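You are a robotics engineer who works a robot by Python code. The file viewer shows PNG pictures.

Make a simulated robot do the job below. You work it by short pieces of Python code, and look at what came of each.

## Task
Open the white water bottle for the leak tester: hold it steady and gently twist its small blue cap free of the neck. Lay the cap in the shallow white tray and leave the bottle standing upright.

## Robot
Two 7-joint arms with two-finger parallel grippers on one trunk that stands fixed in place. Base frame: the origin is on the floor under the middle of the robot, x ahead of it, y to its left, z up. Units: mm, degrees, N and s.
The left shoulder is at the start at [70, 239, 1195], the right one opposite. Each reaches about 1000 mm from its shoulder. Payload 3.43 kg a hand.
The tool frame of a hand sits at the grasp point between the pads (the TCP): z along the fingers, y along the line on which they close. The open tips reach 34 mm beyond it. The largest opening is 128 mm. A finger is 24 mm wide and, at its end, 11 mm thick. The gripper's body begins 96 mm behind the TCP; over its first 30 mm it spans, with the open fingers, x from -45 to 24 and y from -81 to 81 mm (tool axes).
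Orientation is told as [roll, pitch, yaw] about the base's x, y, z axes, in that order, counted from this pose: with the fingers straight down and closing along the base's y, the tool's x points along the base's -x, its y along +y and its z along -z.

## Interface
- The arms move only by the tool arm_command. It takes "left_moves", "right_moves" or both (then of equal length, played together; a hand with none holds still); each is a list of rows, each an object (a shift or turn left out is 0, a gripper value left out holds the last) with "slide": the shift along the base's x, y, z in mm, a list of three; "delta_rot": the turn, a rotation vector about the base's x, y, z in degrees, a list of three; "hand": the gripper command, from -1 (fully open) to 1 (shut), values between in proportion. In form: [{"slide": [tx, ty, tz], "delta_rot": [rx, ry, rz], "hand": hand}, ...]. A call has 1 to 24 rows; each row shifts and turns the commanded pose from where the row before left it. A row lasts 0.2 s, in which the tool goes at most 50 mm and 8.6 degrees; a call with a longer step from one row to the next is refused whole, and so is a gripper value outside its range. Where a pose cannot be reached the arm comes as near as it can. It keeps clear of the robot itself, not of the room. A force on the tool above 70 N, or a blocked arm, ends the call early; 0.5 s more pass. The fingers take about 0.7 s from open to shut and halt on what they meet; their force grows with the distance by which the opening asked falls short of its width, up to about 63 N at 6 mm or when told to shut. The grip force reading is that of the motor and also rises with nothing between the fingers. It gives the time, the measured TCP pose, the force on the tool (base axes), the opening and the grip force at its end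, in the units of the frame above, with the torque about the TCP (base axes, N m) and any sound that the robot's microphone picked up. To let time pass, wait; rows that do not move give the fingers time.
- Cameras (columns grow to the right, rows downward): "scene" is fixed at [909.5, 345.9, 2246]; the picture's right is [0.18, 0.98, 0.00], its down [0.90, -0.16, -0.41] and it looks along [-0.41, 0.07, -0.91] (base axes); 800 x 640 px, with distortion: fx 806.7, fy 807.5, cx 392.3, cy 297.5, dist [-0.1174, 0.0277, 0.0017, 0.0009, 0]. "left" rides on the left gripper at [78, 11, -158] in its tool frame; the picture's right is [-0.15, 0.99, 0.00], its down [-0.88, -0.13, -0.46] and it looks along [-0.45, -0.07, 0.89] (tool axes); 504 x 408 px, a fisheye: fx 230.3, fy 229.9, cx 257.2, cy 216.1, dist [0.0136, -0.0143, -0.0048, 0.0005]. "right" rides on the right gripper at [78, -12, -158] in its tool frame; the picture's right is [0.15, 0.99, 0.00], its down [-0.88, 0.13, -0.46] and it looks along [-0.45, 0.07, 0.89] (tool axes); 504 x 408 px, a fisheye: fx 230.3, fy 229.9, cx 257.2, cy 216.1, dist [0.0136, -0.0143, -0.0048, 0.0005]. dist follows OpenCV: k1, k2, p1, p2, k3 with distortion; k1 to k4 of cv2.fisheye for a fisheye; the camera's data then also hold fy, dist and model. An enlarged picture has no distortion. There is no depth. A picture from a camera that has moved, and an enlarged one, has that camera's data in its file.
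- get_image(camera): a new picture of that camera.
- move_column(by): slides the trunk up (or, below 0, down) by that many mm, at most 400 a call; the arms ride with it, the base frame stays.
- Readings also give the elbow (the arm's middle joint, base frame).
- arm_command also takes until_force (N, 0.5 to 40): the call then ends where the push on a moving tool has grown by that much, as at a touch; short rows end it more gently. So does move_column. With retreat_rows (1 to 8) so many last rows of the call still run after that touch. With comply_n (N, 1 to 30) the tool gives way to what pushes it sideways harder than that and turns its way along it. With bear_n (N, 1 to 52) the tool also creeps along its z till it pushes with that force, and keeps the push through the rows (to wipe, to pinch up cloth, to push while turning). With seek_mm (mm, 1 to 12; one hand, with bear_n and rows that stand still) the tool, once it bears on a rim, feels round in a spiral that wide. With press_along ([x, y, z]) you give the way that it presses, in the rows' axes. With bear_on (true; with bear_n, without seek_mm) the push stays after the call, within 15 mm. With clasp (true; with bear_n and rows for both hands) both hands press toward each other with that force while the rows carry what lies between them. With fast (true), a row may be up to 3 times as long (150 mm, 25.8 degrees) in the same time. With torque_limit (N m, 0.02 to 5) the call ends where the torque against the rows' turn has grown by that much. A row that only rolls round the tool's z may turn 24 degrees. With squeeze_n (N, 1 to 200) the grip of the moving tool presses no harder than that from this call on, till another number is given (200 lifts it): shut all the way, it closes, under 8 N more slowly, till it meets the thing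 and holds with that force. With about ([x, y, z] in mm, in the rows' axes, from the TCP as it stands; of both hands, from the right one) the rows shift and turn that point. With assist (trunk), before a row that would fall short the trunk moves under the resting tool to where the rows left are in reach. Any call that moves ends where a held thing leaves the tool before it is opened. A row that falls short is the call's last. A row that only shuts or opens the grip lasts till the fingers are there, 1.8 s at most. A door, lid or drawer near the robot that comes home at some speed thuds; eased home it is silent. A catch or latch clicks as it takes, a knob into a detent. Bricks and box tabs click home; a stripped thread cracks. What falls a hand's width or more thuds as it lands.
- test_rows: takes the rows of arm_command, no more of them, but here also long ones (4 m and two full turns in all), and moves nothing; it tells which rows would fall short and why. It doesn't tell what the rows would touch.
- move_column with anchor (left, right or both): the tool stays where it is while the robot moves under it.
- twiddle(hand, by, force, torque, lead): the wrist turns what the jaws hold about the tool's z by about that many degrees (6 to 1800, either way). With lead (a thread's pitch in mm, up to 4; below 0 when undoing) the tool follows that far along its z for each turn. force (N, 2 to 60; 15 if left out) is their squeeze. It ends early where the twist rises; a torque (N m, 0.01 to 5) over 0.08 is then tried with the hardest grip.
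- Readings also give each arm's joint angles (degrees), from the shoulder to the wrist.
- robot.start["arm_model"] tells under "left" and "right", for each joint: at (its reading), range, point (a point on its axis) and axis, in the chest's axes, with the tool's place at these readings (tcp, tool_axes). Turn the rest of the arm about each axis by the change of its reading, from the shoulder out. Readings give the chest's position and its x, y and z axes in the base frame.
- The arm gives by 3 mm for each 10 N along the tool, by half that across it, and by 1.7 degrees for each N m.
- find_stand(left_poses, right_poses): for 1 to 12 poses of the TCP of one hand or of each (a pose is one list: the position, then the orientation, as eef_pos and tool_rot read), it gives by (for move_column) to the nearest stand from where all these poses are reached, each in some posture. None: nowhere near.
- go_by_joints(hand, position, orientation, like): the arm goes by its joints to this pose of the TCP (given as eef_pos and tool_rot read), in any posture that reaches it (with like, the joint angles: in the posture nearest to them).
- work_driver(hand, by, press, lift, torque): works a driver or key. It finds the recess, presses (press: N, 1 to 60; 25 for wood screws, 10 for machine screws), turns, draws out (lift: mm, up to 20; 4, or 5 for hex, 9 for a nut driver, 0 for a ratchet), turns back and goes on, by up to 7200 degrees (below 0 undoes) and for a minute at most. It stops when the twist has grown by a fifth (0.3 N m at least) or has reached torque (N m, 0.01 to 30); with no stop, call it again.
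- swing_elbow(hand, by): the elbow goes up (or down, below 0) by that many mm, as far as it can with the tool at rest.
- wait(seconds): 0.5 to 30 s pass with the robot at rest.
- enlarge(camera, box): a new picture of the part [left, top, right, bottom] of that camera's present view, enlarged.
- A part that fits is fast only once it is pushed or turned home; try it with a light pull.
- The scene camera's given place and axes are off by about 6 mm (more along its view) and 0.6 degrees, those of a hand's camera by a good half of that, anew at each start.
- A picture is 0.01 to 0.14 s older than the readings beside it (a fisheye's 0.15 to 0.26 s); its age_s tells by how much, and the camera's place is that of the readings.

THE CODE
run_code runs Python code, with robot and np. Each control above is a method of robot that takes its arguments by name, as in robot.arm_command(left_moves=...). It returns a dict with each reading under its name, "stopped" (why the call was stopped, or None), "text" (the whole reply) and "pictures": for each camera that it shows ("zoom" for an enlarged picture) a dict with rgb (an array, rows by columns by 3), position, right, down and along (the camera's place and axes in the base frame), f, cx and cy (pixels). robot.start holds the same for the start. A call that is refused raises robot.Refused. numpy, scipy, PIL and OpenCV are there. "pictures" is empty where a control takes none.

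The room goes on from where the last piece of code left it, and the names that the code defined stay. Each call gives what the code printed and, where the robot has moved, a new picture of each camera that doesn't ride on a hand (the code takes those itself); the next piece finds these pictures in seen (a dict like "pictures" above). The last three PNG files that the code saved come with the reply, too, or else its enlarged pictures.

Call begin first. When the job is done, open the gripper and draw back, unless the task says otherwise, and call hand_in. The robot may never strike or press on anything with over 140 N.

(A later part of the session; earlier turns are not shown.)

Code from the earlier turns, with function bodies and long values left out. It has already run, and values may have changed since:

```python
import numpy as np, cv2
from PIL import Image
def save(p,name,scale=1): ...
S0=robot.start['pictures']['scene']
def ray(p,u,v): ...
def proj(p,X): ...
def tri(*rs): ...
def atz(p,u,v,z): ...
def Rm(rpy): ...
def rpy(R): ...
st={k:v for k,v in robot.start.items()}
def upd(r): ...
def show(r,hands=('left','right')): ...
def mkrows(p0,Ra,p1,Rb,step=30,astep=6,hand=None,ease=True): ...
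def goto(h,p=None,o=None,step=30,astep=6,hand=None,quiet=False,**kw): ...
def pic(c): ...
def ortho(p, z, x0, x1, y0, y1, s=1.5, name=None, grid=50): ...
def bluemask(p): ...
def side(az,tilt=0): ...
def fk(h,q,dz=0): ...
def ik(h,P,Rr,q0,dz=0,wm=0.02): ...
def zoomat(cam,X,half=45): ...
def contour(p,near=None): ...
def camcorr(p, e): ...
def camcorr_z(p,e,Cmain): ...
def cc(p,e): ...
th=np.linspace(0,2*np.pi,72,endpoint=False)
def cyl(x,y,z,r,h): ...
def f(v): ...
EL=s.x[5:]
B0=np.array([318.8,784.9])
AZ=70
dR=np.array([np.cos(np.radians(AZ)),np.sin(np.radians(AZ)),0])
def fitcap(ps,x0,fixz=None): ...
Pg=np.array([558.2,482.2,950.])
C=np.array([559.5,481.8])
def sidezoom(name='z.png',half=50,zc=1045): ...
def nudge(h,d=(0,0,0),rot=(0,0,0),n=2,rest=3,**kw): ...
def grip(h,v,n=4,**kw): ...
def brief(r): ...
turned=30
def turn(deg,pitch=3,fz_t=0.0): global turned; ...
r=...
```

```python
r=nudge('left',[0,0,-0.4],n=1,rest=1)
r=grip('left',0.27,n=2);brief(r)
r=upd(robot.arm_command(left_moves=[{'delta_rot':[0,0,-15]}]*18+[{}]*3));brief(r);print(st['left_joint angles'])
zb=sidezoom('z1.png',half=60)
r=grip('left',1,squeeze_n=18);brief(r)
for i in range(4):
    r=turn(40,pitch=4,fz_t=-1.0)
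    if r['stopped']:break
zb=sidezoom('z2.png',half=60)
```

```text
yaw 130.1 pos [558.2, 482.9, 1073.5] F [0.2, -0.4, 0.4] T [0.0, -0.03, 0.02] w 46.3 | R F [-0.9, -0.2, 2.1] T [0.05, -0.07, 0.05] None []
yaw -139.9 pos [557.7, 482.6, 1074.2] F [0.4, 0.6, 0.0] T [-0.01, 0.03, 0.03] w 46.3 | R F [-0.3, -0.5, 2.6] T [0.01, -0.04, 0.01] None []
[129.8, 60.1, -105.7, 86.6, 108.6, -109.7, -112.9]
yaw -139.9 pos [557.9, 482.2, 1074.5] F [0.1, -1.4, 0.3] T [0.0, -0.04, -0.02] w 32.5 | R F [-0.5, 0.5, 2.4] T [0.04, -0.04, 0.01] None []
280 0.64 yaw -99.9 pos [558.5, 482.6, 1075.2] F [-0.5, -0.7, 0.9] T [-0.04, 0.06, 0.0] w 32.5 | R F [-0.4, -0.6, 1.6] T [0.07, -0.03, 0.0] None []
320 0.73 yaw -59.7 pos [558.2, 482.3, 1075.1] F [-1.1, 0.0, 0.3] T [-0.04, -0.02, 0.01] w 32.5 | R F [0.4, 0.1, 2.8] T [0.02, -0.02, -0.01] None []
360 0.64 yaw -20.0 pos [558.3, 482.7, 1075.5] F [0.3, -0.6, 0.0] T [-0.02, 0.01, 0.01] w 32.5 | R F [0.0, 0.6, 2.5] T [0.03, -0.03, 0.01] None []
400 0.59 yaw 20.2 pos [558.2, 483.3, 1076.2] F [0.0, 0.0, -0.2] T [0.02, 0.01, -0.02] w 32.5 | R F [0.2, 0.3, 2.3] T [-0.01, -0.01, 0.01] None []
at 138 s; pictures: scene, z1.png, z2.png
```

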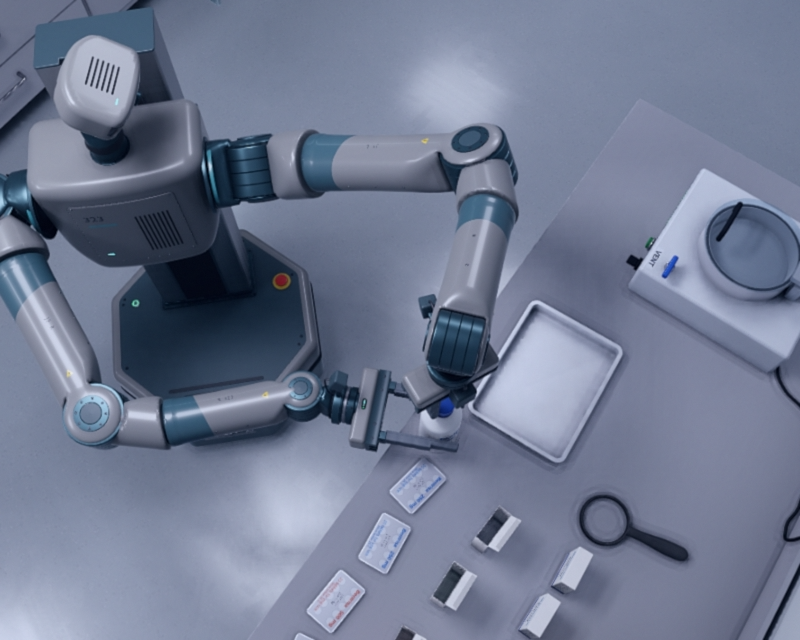

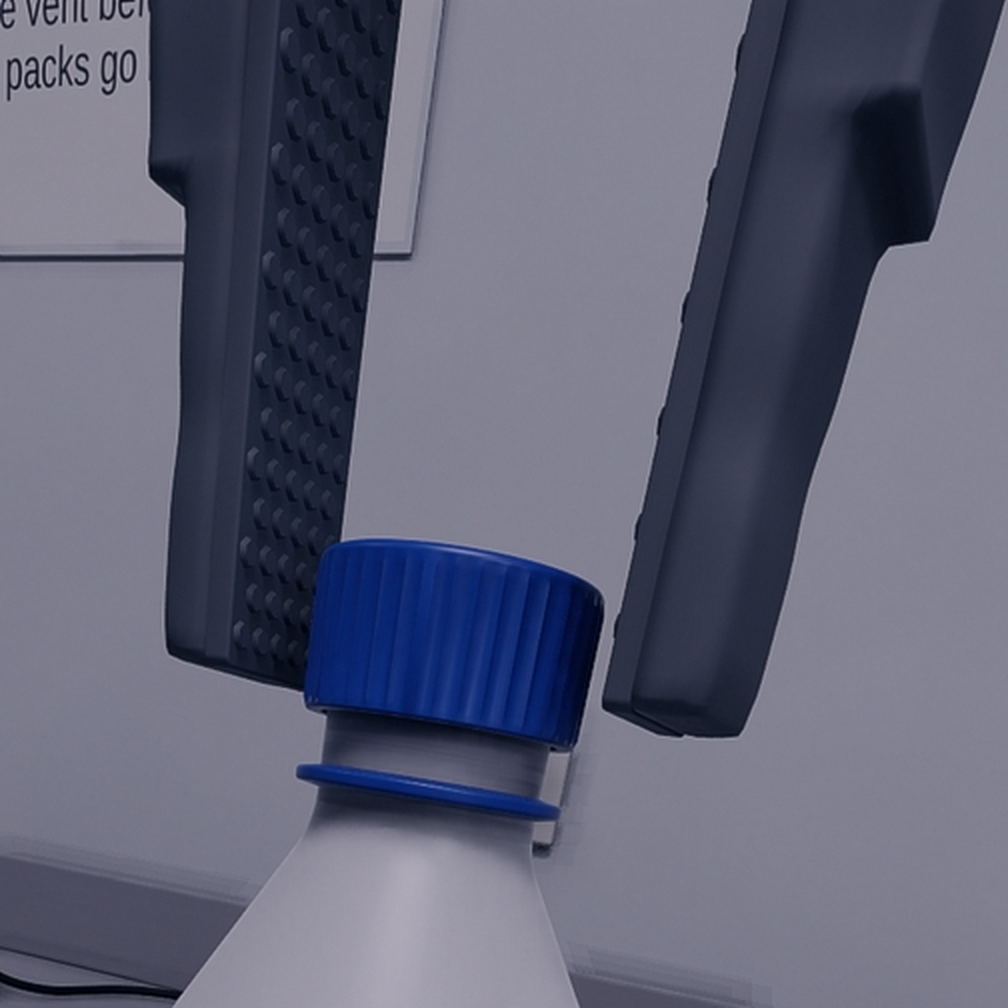

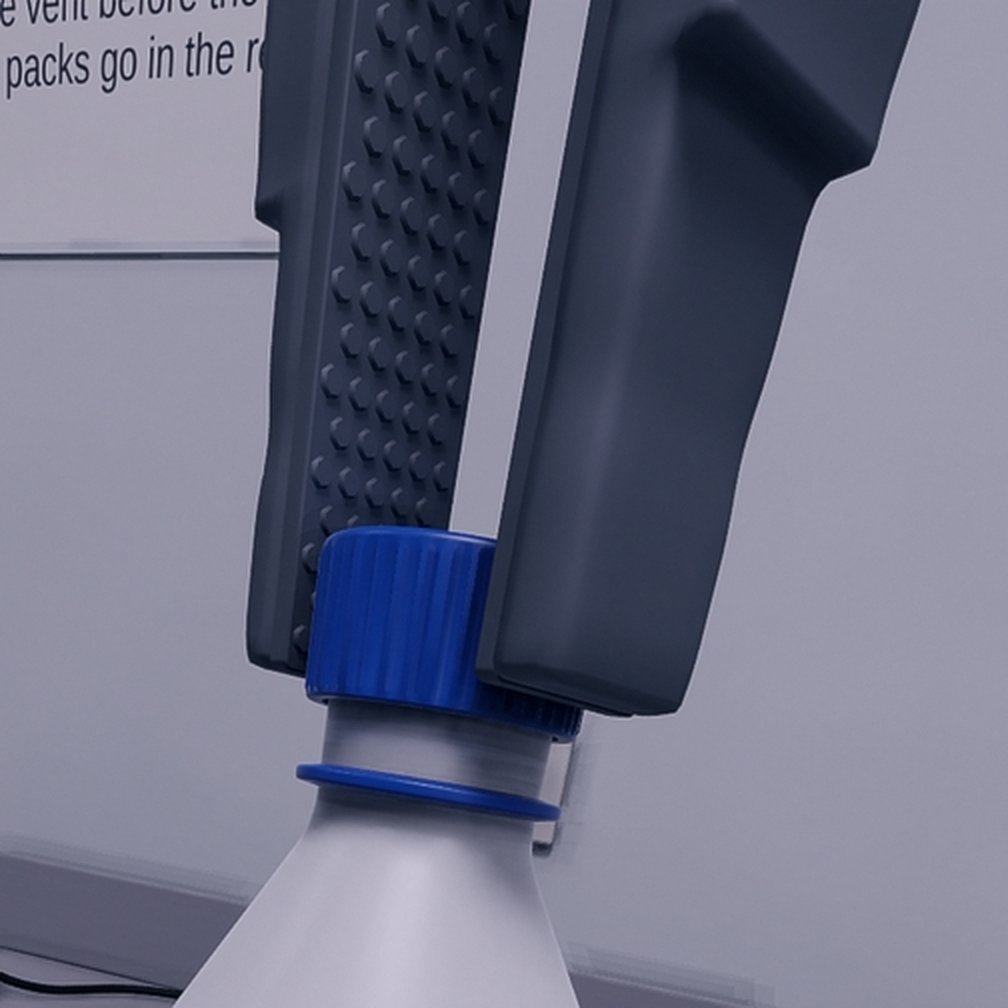

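```python
r=turn(50,pitch=4,fz_t=-1.0)
r=upd(robot.arm_command(left_moves=[{'slide':[0,0,1]}]*6+[{}]*2,until_force=3));brief(r)
if not r['stopped'] and r['left_ft_force'][2]>-2.5:
    r=upd(robot.arm_command(left_moves=[{'slide':[0,0,2]}]*8+[{}]*2,until_force=3));brief(r)
zb=sidezoom('z2.png',half=60)
```

```text
450 0.68 yaw 70.1 pos [557.7, 482.9, 1076.5] F [0.3, -0.7, 0.8] T [-0.01, -0.01, -0.04] w 32.5 | R F [0.7, 0.4, 2.2] T [0.05, -0.01, -0.01] None []
yaw 70.0 pos [559.1, 481.6, 1084.3] F [0.4, 0.5, 0.2] T [0.0, 0.0, -0.01] w 32.5 | R F [0.1, 0.7, 2.0] T [0.01, -0.04, 0.06] None []
yaw 70.0 pos [558.4, 482.9, 1099.4] F [0.0, -0.3, -0.5] T [-0.01, 0.03, -0.03] w 32.5 | R F [-0.6, 0.3, 1.6] T [0.04, -0.04, 0.01] None []
at 144 s; pictures: scene, z2.png
```

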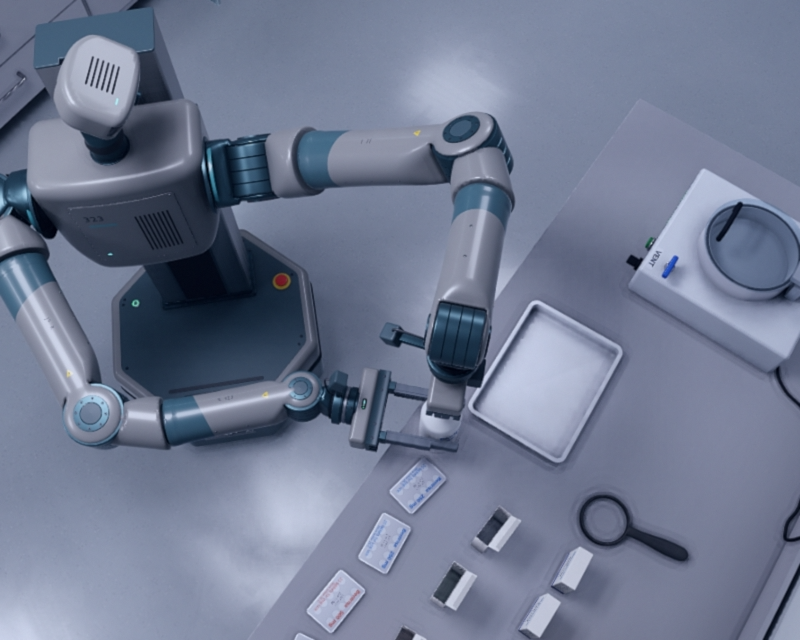

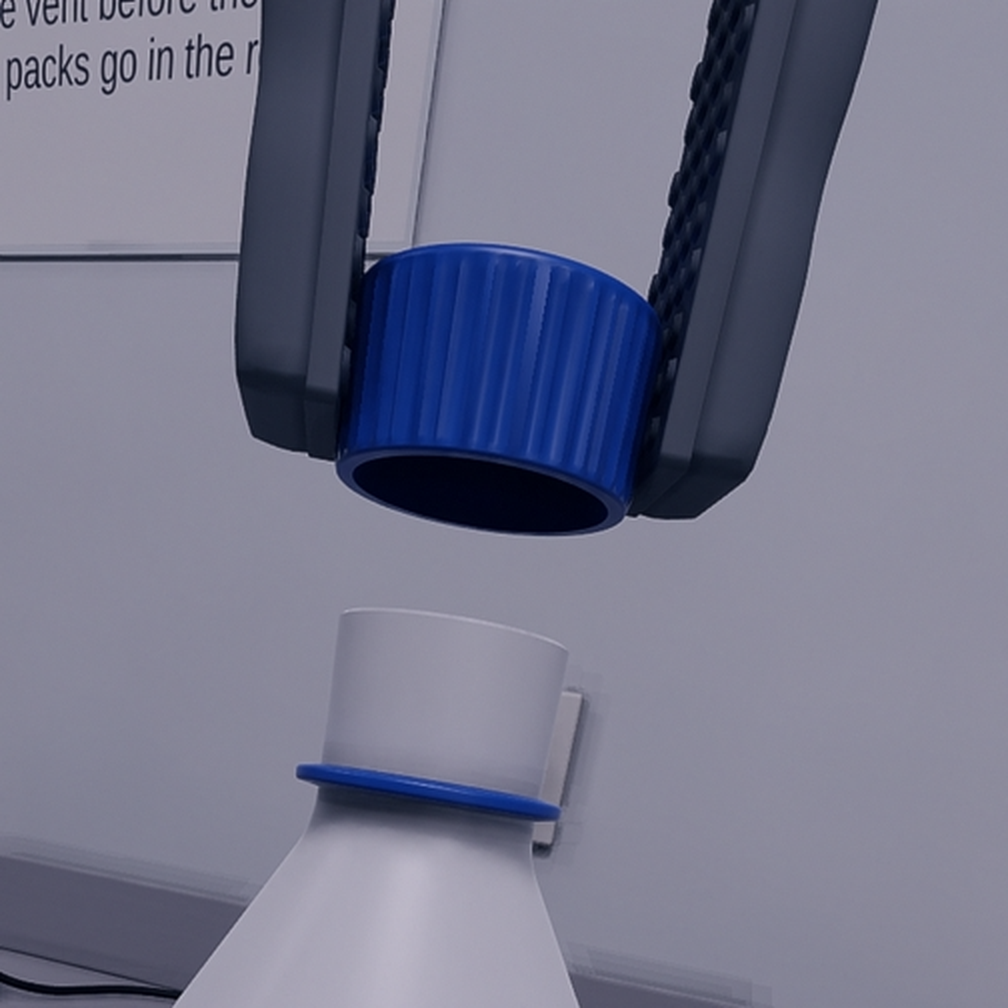

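```python
T=np.array([503,685.])
r=goto('left',[*C,1115],None,step=10,quiet=True)
r=goto('left',[*T,1100],[0,0,44],step=25)
r=goto('left',[*T,950],[0,0,44],step=20)
save(pic('left'),'l.png',2);save(pic('right'),'r.png',2)
```

```text
t 147.9 stopped None
  left [503.1, 685.3, 1100.5] [0.0, 0.0, 44.2] F [-0.4, -0.3, 0.0] T [0.0, 0.05, -0.01] w 32.5 g 16.9 q [148.3, 64.7, -130.3, 64.3, 103.5, -112.2, 38.0] el [196.0, 611.1, 1205.7]
t 150.5 stopped None
  left [502.9, 683.2, 949.0] [0.2, -0.1, 43.8] F [0.5, 0.4, 0.1] T [-0.01, -0.01, 0.01] w 32.5 g 17.2 q [136.5, 76.5, -125.9, 79.5, 97.5, -101.3, 44.2] el [168.0, 648.5, 1119.7]
at 151 s; pictures: scene, l.png, r.png
```

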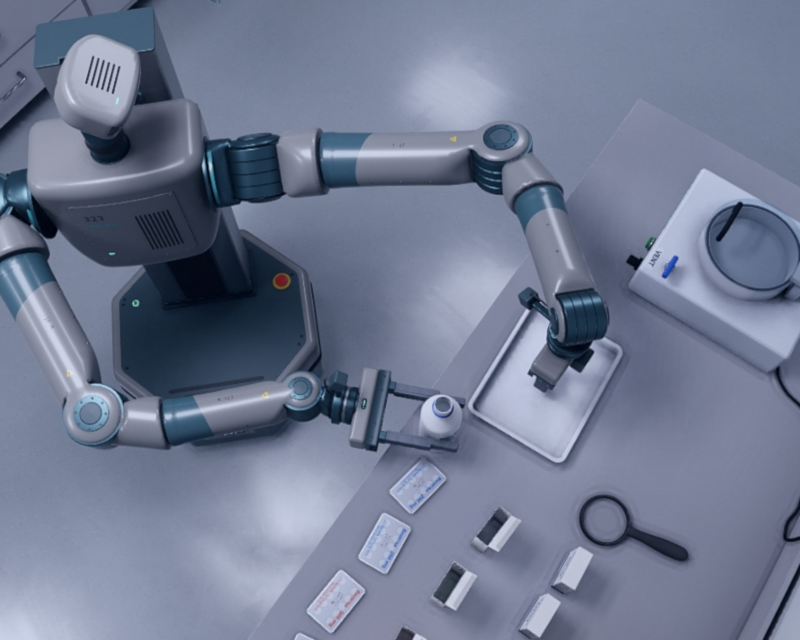

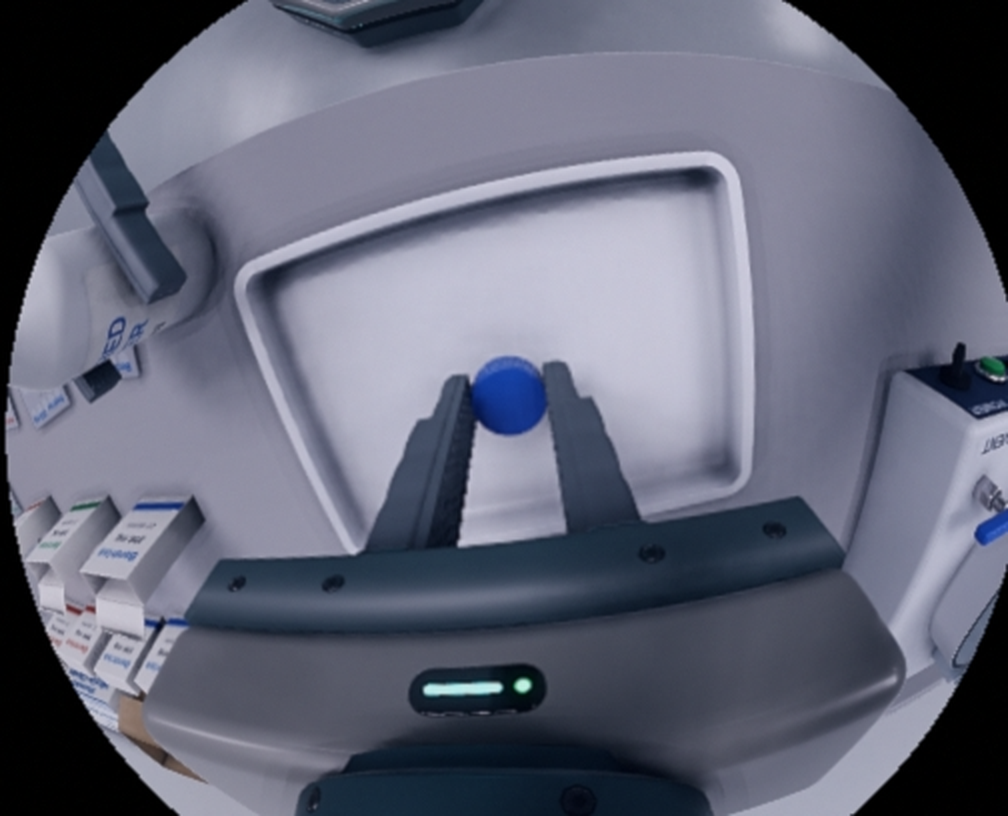

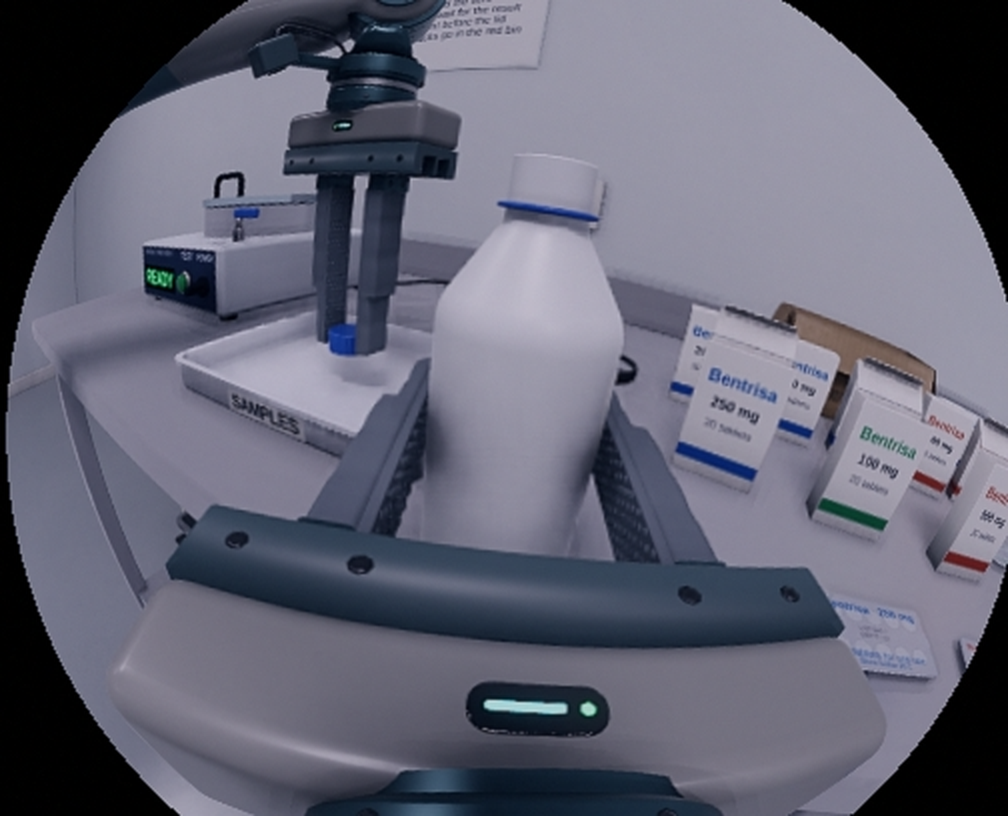

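```python
r=upd(robot.arm_command(left_moves=[{'slide':[0,0,-2]}]*22,until_force=2.5));show(r,('left',))
if r['stopped'] and r['left_eef_pos'][2]<932:
    r=upd(robot.arm_command(left_moves=[{'hand':0.4},{'hand':0.25},{'hand':0.0},{}]));show(r,('left',))
    r=goto('left',np.array(st['left_eef_pos'])+[0,0,100],None,step=20)
save(pic('left'),'l.png',2);save(pic('right'),'r.png',2)
```

```text
t 154.4 stopped stopped in row 17 (left hand): the force on the tool changed by as much as was asked; the commanded pose now lies on the row's line, as far along as the tool got
  left [504.2, 685.3, 920.7] [0.1, -0.1, 43.8] F [-1.1, -0.2, 1.9] T [-0.02, 0.05, -0.01] w 32.5 g 17.0 q [133.7, 77.8, -125.7, 80.9, 96.8, -98.4, 44.6] el [170.4, 652.4, 1107.9]
t 155.8 stopped None
  left [502.5, 683.6, 920.8] [0.4, 0.1, 43.8] F [0.0, -0.5, 0.3] T [-0.01, 0.0, 0.01] w 63.3 g 0.0 q [133.5, 77.6, -125.7, 80.6, 97.0, -98.4, 44.4] el [168.7, 652.9, 1108.2]
t 157.9 stopped None
  left [503.1, 684.3, 1020.5] [0.3, 0.1, 43.8] F [-0.7, -0.8, 0.3] T [0.0, 0.03, 0.02] w 63.3 g 0.1 q [139.8, 72.4, -122.6, 73.7, 98.6, -108.7, 42.2] el [183.7, 639.7, 1147.1]
at 158 s; pictures: scene, l.png, r.png
```

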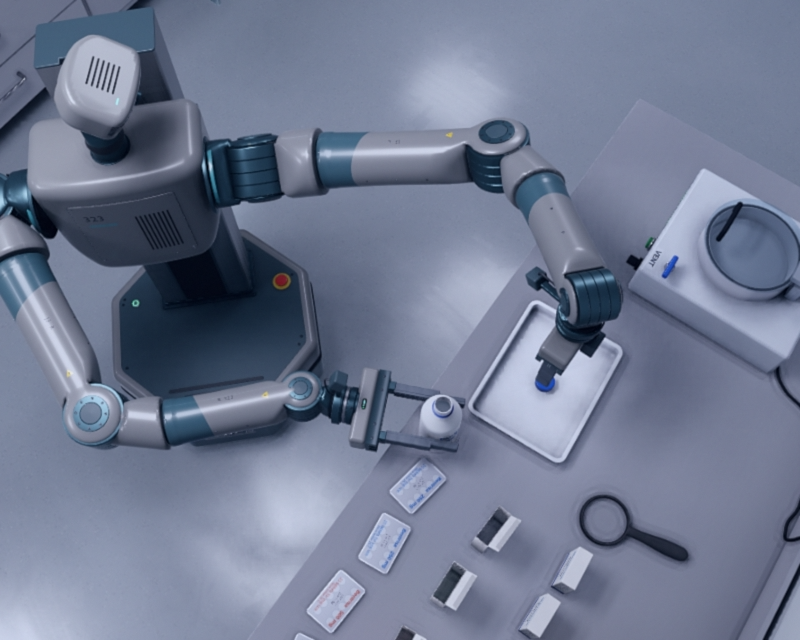

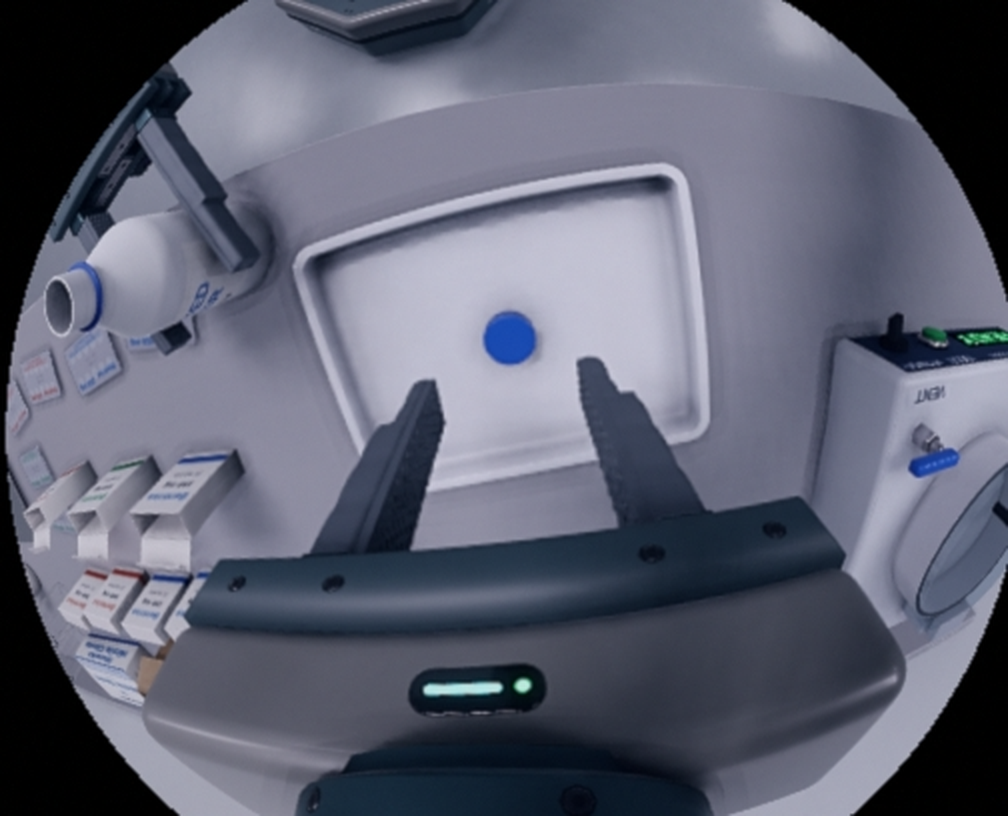

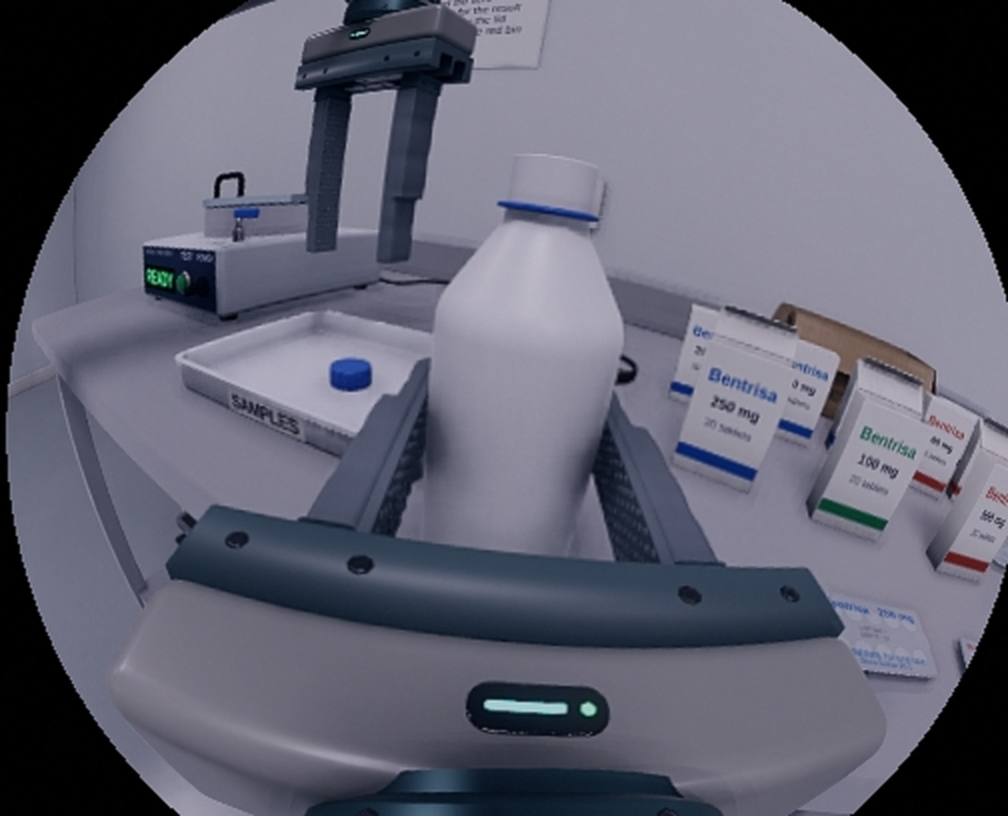

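```python
r=upd(robot.arm_command(right_moves=[{'hand':-0.15},{'hand':-0.4},{'hand':-0.7},{'hand':-1},{},{}]));show(r,('right',))
r=goto('right',Pg-100*dR,side(AZ),step=15)
r=goto('right',Pg-270*dR+[0,0,10],side(AZ),step=30)
r=goto('left',[503,684,1060],[0,0,44],hand=-1)
r=upd(robot.move_column(by=150));show(r);print(r['chest position'])
save(pic('right'),'r.png',2)
```

```text
t 160.1 stopped None
  right [559.5, 484.7, 950.0] [-57.6, 89.7, -167.8] F [0.4, -0.2, -0.2] T [-0.03, -0.01, 0.0] w 127.7 g 0.0 q [79.4, -17.6, -92.1, 75.3, -13.6, -23.4, -86.0] el [459.7, -79.1, 966.8]
t 162.5 stopped None
  right [522.7, 387.8, 949.1] [36.2, 89.8, -73.4] F [-0.3, 0.2, 0.0] T [0.02, 0.0, 0.02] w 127.7 g 0.0 q [80.5, -4.8, -94.0, 98.4, -12.5, -33.4, -87.1] el [485.8, -170.8, 967.7]
t 164.8 stopped None
  right [465.5, 226.8, 959.7] [68.7, 89.9, -41.7] F [0.2, -0.3, 0.7] T [-0.02, 0.02, -0.02] w 127.7 g 0.0 q [81.4, 14.6, -95.5, 127.9, -12.4, -44.1, -88.8] el [488.9, -314.7, 974.2]
t 166.2 stopped None
  left [503.4, 685.3, 1060.0] [-0.2, -0.1, 43.8] F [-0.1, 0.5, 0.8] T [-0.03, 0.01, 0.0] w 128.1 g 0.1 q [141.1, 70.0, -120.4, 69.3, 98.7, -112.4, 40.4] el [189.1, 630.5, 1164.8]
t 168.7 stopped None
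  left [504.7, 684.8, 1209.2] [-0.2, -0.1, 43.8] F [-0.6, 0.0, 0.4] T [-0.03, 0.0, -0.02] w 128.1 g 0.1 q [141.8, 69.7, -121.5, 69.3, 99.2, -112.1, 40.4] el [191.6, 635.4, 1313.9]
  right [466.9, 229.6, 1109.2] [43.2, 89.9, -67.3] F [0.8, 0.4, -0.3] T [0.01, -0.01, 0.01] w 127.7 g 0.2 q [81.4, 14.6, -95.4, 127.9, -12.2, -44.2, -88.9] el [487.4, -313.7, 1125.7]
[5.8, 2.9, 1188.3]
at 169 s; pictures: scene, r.png
```

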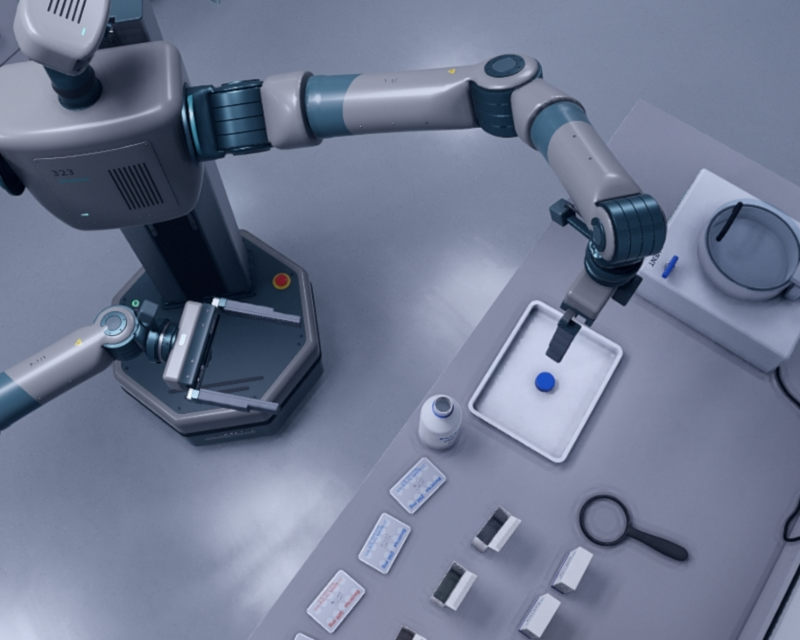

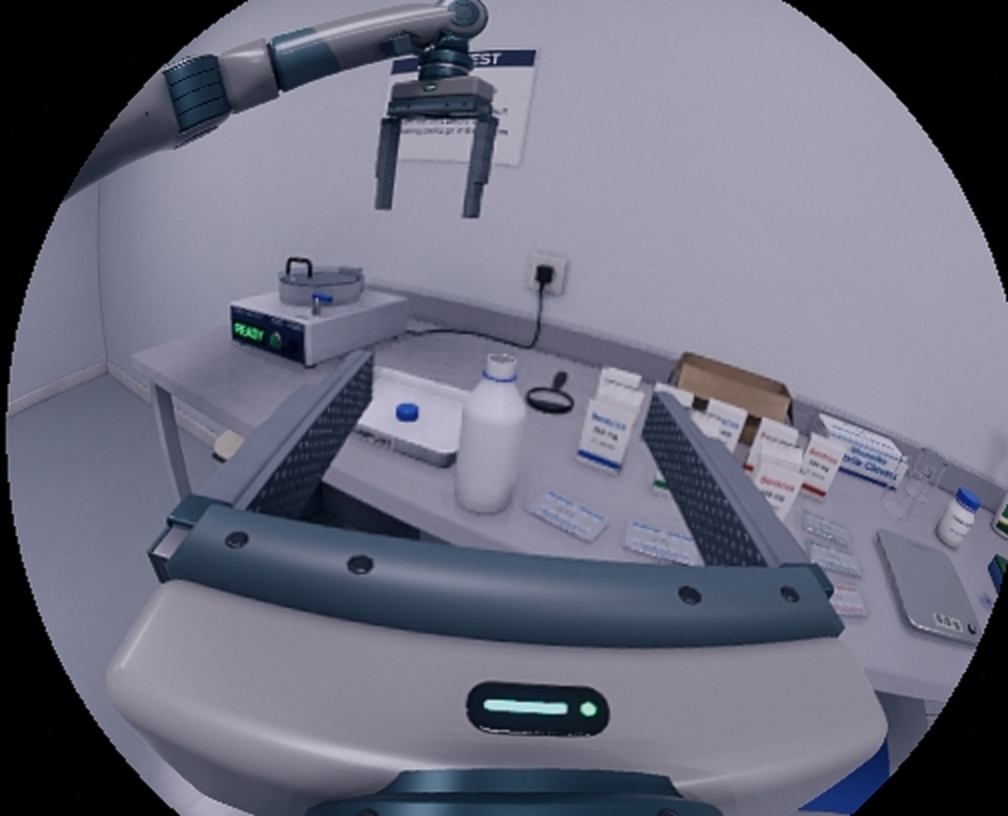

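```python
zo=robot.enlarge(camera='right',box=[455,232,503,282])['pictures']['zoom'];save(zo,'zo.png')
r=goto('left',[558.5,482.3,1112],[0,0,44],step=25)
r=nudge('left',n=1,rest=2);show(r,('left',))
z=zoomat('left',[558,482,1020]);
im=z['rgb'].copy();q=cc(z,EL)
for rr,zz in[(14,1038),(17,1020)]:
    for u,v in proj(q,np.stack([558.6+rr*np.cos(th),482.3+rr*np.sin(th),0*th+zz],1)): cv2.circle(im,(int(round(u)),int(round(v))),1,(255,0,0),-1)
Image.fromarray(im).save('z.png')
Ry=Rm([0,0,44])
pts=[np.array(st['left_eef_pos']),np.array([558.5,482.3,968]),np.array([558.5,482.3,1020]),np.array([*B0,1020]),np.array([*B0,968]),np.array([*B0,1120])]
rows=[]
for a,b in zip(pts[:-1],pts[1:]): rows+=mkrows(a,Ry,b,Ry,step=60,ease=False)
print(len(rows),robot.test_rows(left_moves=rows)['text'])
```

```text
t 171.8 stopped None
  left [557.4, 481.4, 1112.7] [0.2, -0.1, 44.3] F [0.4, 0.0, 0.2] T [-0.01, 0.0, 0.01] w 128.1 g 0.0 q [131.3, 63.8, -122.2, 96.7, 107.3, -93.8, 72.8] el [239.6, 612.4, 1319.2]
t 172.5 stopped None
  left [557.6, 481.3, 1112.8] [0.1, -0.1, 44.3] F [0.6, 0.5, 0.7] T [-0.02, -0.02, 0.01] w 128.1 g 0.0 q [131.4, 63.8, -122.2, 96.7, 107.3, -93.7, 72.8] el [244.9, 612.0, 1320.0]
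15 every row is in reach
at 173 s; pictures: scene, zo.png, z.png
```

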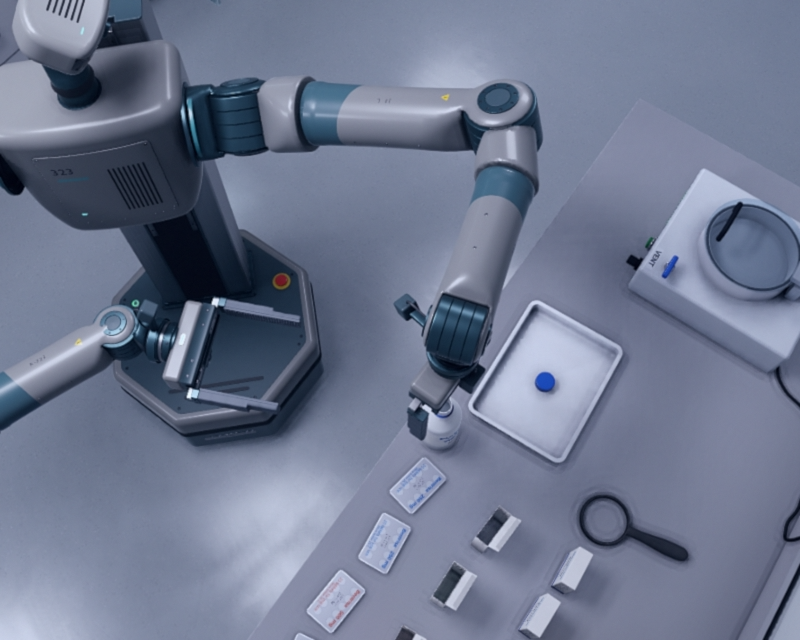

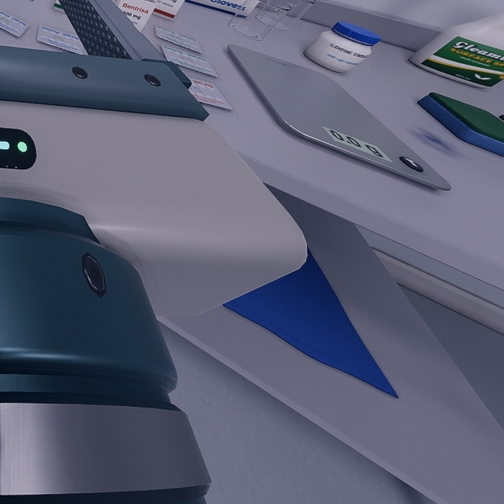

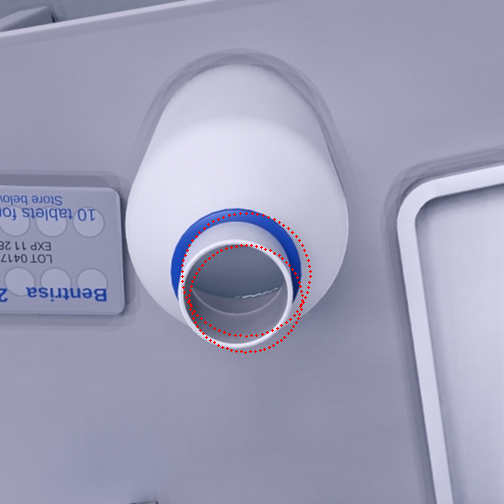

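```python
B1=np.array([559.3,481.3])
r=goto('left',[*B1,1075],[0,0,44],step=15,quiet=True)
r=goto('left',[*B1,968],[0,0,44],step=12,until_force=5)
if not r['stopped']:
    r=upd(robot.arm_command(left_moves=[{'hand':-0.6},{'hand':-0.35},{'hand':-0.2},{}],squeeze_n=20));show(r,('left',))
    r=grip('left',1,squeeze_n=20);show(r,('left',))
    G2=(np.array(st['left_eef_pos']),np.array(st['left_tool_rot']))
    save(pic('left'),'l.png',2)
    if 62<r['left_width']<68:
        r=goto('left',G2[0]+[0,0,50],None,step=8)
        r=upd(robot.wait(seconds=0.8));show(r,('left',))
save(pic('right'),'r.png',2)
```

```text
t 178.9 stopped None
  left [559.1, 482.8, 967.0] [-0.1, 0.4, 44.3] F [0.0, -0.8, 0.6] T [0.01, 0.02, 0.0] w 128.1 g 0.1 q [115.0, 67.0, -121.1, 100.8, 98.2, -80.5, 74.8] el [252.4, 621.9, 1261.2]
t 182.4 stopped None
  left [559.0, 482.6, 966.8] [0.1, 0.3, 44.2] F [0.8, -0.2, 0.4] T [0.02, -0.01, 0.0] w 77.0 g 0.0 q [114.8, 66.9, -120.8, 100.9, 97.9, -80.7, 75.0] el [253.6, 621.0, 1256.9]
t 184.4 stopped None
  left [559.1, 482.3, 967.3] [0.0, 0.1, 44.2] F [0.7, -1.1, 0.8] T [0.01, 0.05, 0.0] w 65.5 g 18.4 q [115.0, 66.9, -121.5, 101.0, 98.0, -80.0, 75.0] el [254.1, 620.9, 1258.9]
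t 186.7 stopped None
  left [558.7, 482.4, 1016.3] [-0.1, 0.1, 44.3] F [0.6, 0.5, -2.9] T [0.01, -0.01, -0.01] w 65.5 g 18.5 q [118.6, 67.0, -118.6, 100.3, 100.3, -85.9, 74.5] el [250.1, 623.2, 1273.3]
t 187.5 stopped None
  left [559.9, 484.1, 1017.5] [-0.1, 0.1, 44.2] F [0.0, 0.0, -3.2] T [0.01, -0.05, 0.01] w 65.5 g 19.5 q [118.6, 67.0, -118.5, 100.3, 100.3, -86.0, 74.5] el [250.1, 623.2, 1273.3]
at 188 s; pictures: scene, l.png, r.png
```

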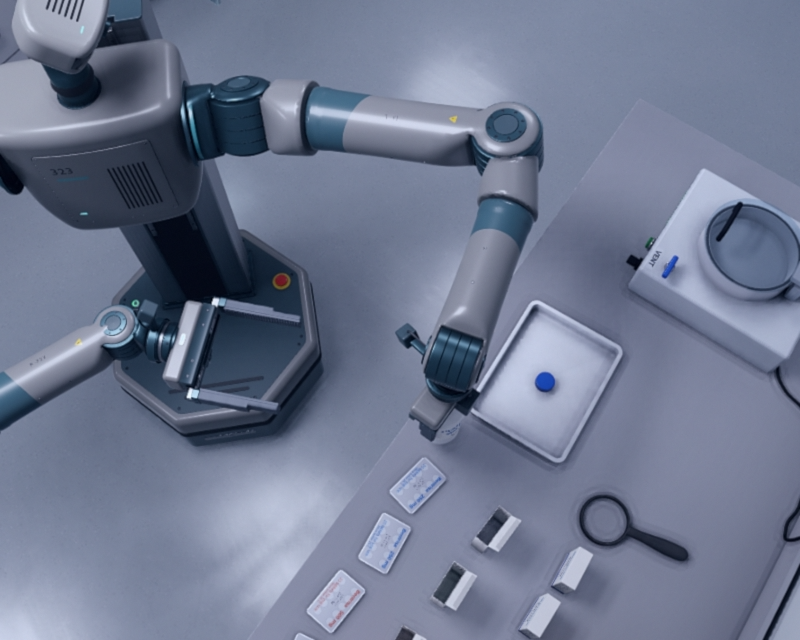

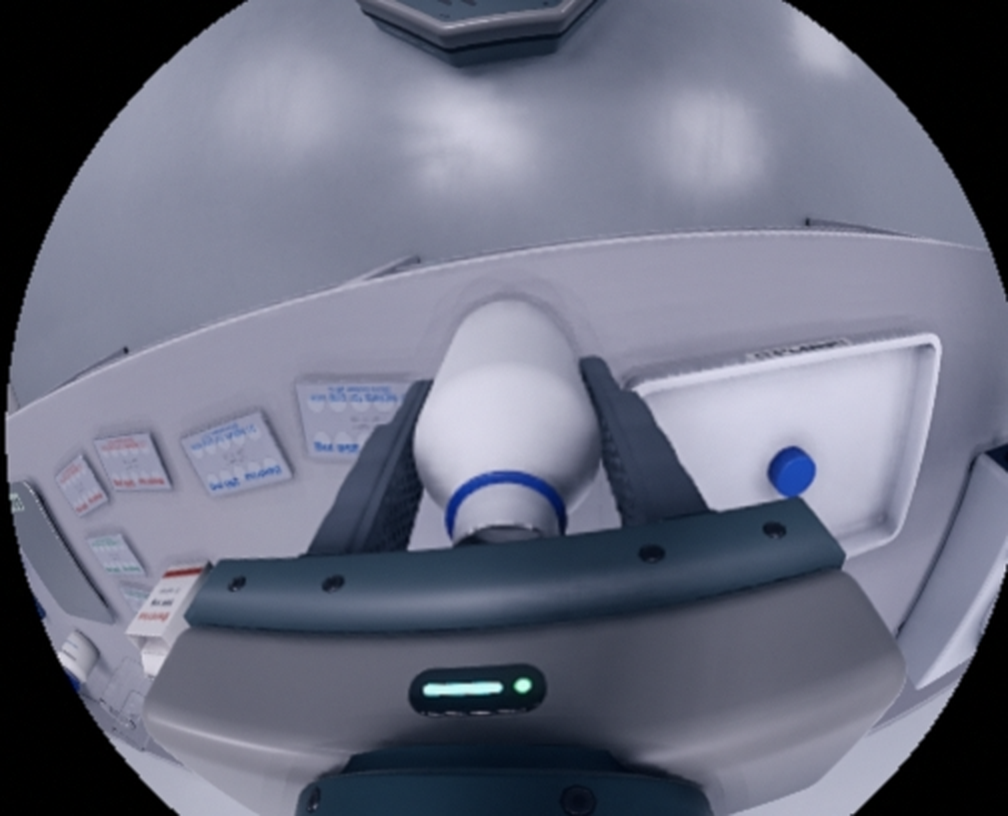

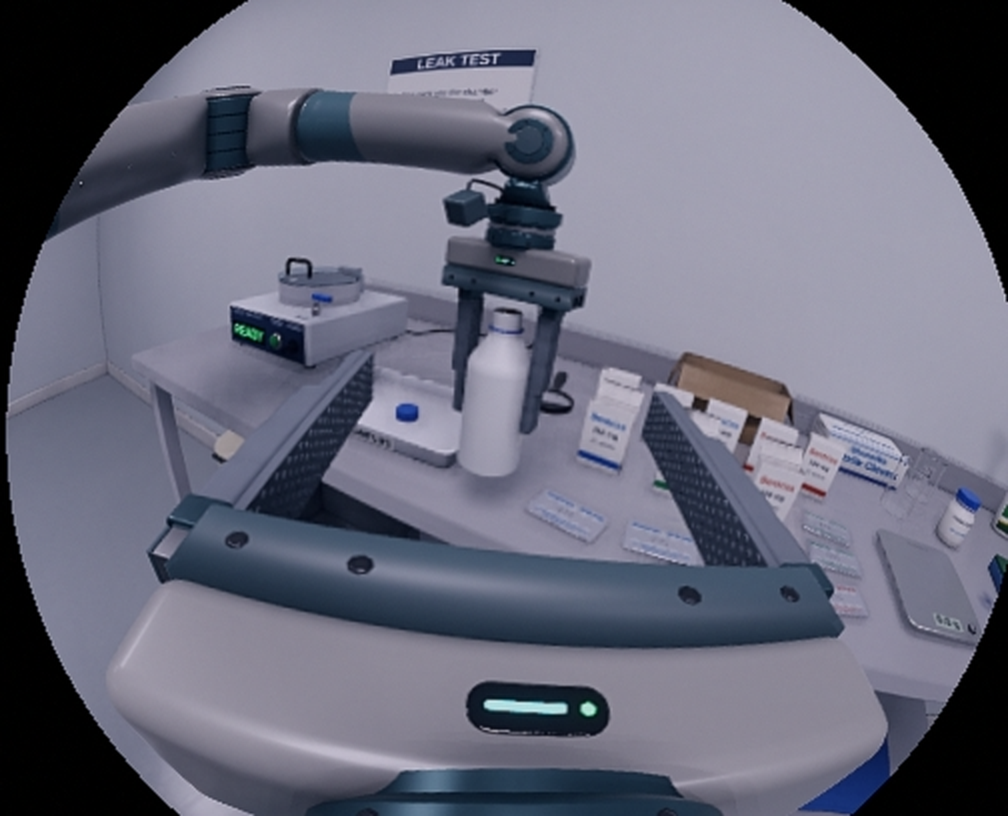

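```python
dp=np.array([*B0,G2[0][2]+52])-np.array([559.1,482.5,1017.])
w=np.sin(np.pi*(np.arange(24)+.5)/24);w/=w.sum()
r=upd(robot.arm_command(left_moves=[{'slide':(dp*x).tolist()} for x in w]));show(r,('left',))
r=nudge('left',n=1,rest=2)
if not r['stopped'] and np.linalg.norm(np.array(st['left_eef_pos'])[:2]-B0)<6:
    r=goto('left',[*B0,G2[0][2]+8],G2[1],step=8)
    r=upd(robot.arm_command(left_moves=[{'slide':[0,0,-1]}]*13,until_force=3.5));show(r,('left',))
    r=nudge('left',n=1,rest=3);show(r,('left',))
save(pic('left'),'l.png',2)
```

```text
t 192.7 stopped None
  left [318.1, 784.2, 1018.5] [-0.1, 0.1, 44.2] F [-0.2, 0.8, -2.5] T [0.03, -0.01, -0.01] w 65.5 g 18.2 q [122.5, 103.3, -102.2, 88.0, 81.9, -109.0, 28.4] el [17.6, 663.5, 1154.3]
t 195.7 stopped None
  left [318.8, 785.4, 975.5] [-0.1, 0.1, 44.2] F [0.2, 0.3, -2.3] T [0.01, 0.0, 0.0] w 65.5 g 18.7 q [119.7, 104.6, -106.3, 88.5, 82.5, -102.1, 28.4] el [7.3, 661.1, 1148.8]
t 198.4 stopped stopped in row 11 (left hand): the force on the tool changed by as much as was asked; the commanded pose now lies on the row's line, as far along as the tool got
  left [319.1, 784.9, 967.4] [0.0, 0.1, 44.2] F [-0.1, -0.1, -0.8] T [-0.01, 0.02, 0.03] w 65.5 g 18.9 q [118.9, 104.7, -107.1, 88.5, 82.7, -100.7, 28.5] el [4.6, 662.6, 1147.6]
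t 199.3 stopped None
  left [319.0, 784.9, 967.4] [-0.1, 0.1, 44.2] F [0.4, -1.3, -1.4] T [0.02, -0.01, -0.01] w 65.5 g 19.0 q [119.0, 104.7, -107.1, 88.5, 82.7, -100.7, 28.5] el [4.6, 662.6, 1147.6]
at 199 s; pictures: scene, l.png
```

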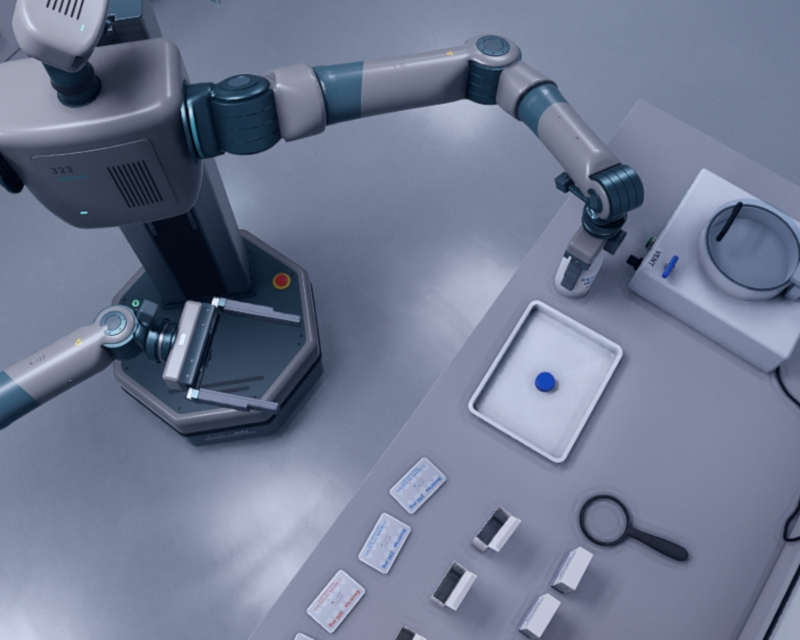

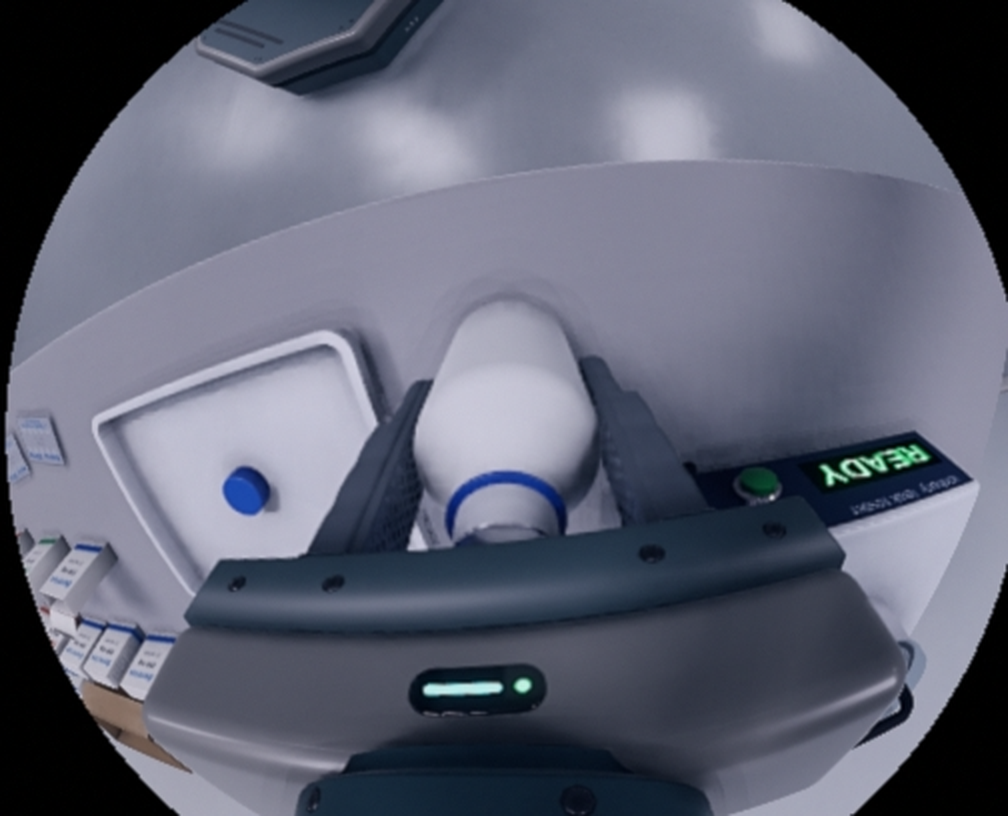

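```python
r=nudge('left',[0,0,-0.8],n=1,rest=3);show(r,('left',))
r=upd(robot.arm_command(left_moves=[{'hand':-0.2},{'hand':-0.5},{'hand':-1},{},{}]));show(r,('left',))
if r['left_width']>120:
    rows=[{'slide':[0,0,s]} for s in [3,8]+[15]*9+[8,3]]
    print(robot.test_rows(left_moves=rows)['text'])
    r=upd(robot.arm_command(left_moves=rows));show(r,('left',))
    if r['left_eef_pos'][2]>1110:
        r=goto('left',[290,650,1170],None,step=25)
r=upd(robot.wait(seconds=2));show(r)
save(pic('left'),'l.png',2)
Zf=robot.enlarge(camera='scene',box=[430,200,730,440])['pictures']['zoom'];save(Zf,'z.png')
Sf=pic('scene')
d=np.abs(Sf['rgb'].astype(int)-S0['rgb'].astype(int)).sum(2);Image.fromarray(np.clip(d*2,0,255).astype(np.uint8)).save('d.png')
```

```text
t 200.2 stopped None
  left [319.0, 784.9, 967.4] [-0.1, 0.1, 44.2] F [0.7, -0.3, -1.7] T [0.0, 0.03, -0.03] w 65.5 g 18.4 q [119.0, 104.7, -107.1, 88.5, 82.7, -100.7, 28.5] el [4.6, 662.6, 1147.6]
t 202.0 stopped None
  left [319.6, 785.3, 966.9] [0.1, 0.0, 44.1] F [-0.2, -0.4, 0.6] T [0.0, -0.06, -0.01] w 127.5 g 0.1 q [118.8, 104.6, -107.1, 88.6, 82.5, -100.5, 28.6] el [5.2, 663.4, 1147.5]
every row is in reach
t 205.0 stopped None
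  left [319.4, 785.1, 1125.4] [0.1, 0.1, 44.1] F [0.1, -0.5, 0.3] T [-0.02, -0.01, 0.0] w 127.5 g 0.1 q [100.4, 98.6, -73.2, 84.1, 85.1, -116.6, 28.2] el [35.1, 669.8, 1212.9]
t 207.3 stopped None
  left [290.9, 649.5, 1169.7] [0.2, 0.0, 44.1] F [0.0, 0.6, 0.8] T [0.01, 0.03, -0.01] w 127.5 g 0.1 q [69.8, 107.1, -43.5, 109.1, 105.1, -113.3, 51.7] el [-21.9, 653.2, 1265.4]
t 209.3 stopped None
  left [290.9, 649.8, 1169.6] [0.1, 0.0, 44.1] F [0.2, 0.3, -0.4] T [0.01, 0.0, -0.03] w 127.5 g 0.0 q [69.8, 107.1, -43.6, 109.0, 105.1, -113.3, 51.7] el [-21.9, 653.2, 1265.4]
  right [467.9, 229.0, 1111.2] [67.2, 89.9, -43.1] F [0.0, 0.1, -0.8] T [0.01, 0.01, 0.01] w 127.7 g 0.0 q [78.8, 14.8, -96.2, 127.0, -14.9, -43.3, -89.2] el [486.8, -315.4, 1123.0]
at 209 s; pictures: scene, l.png, z.png, d.png
```

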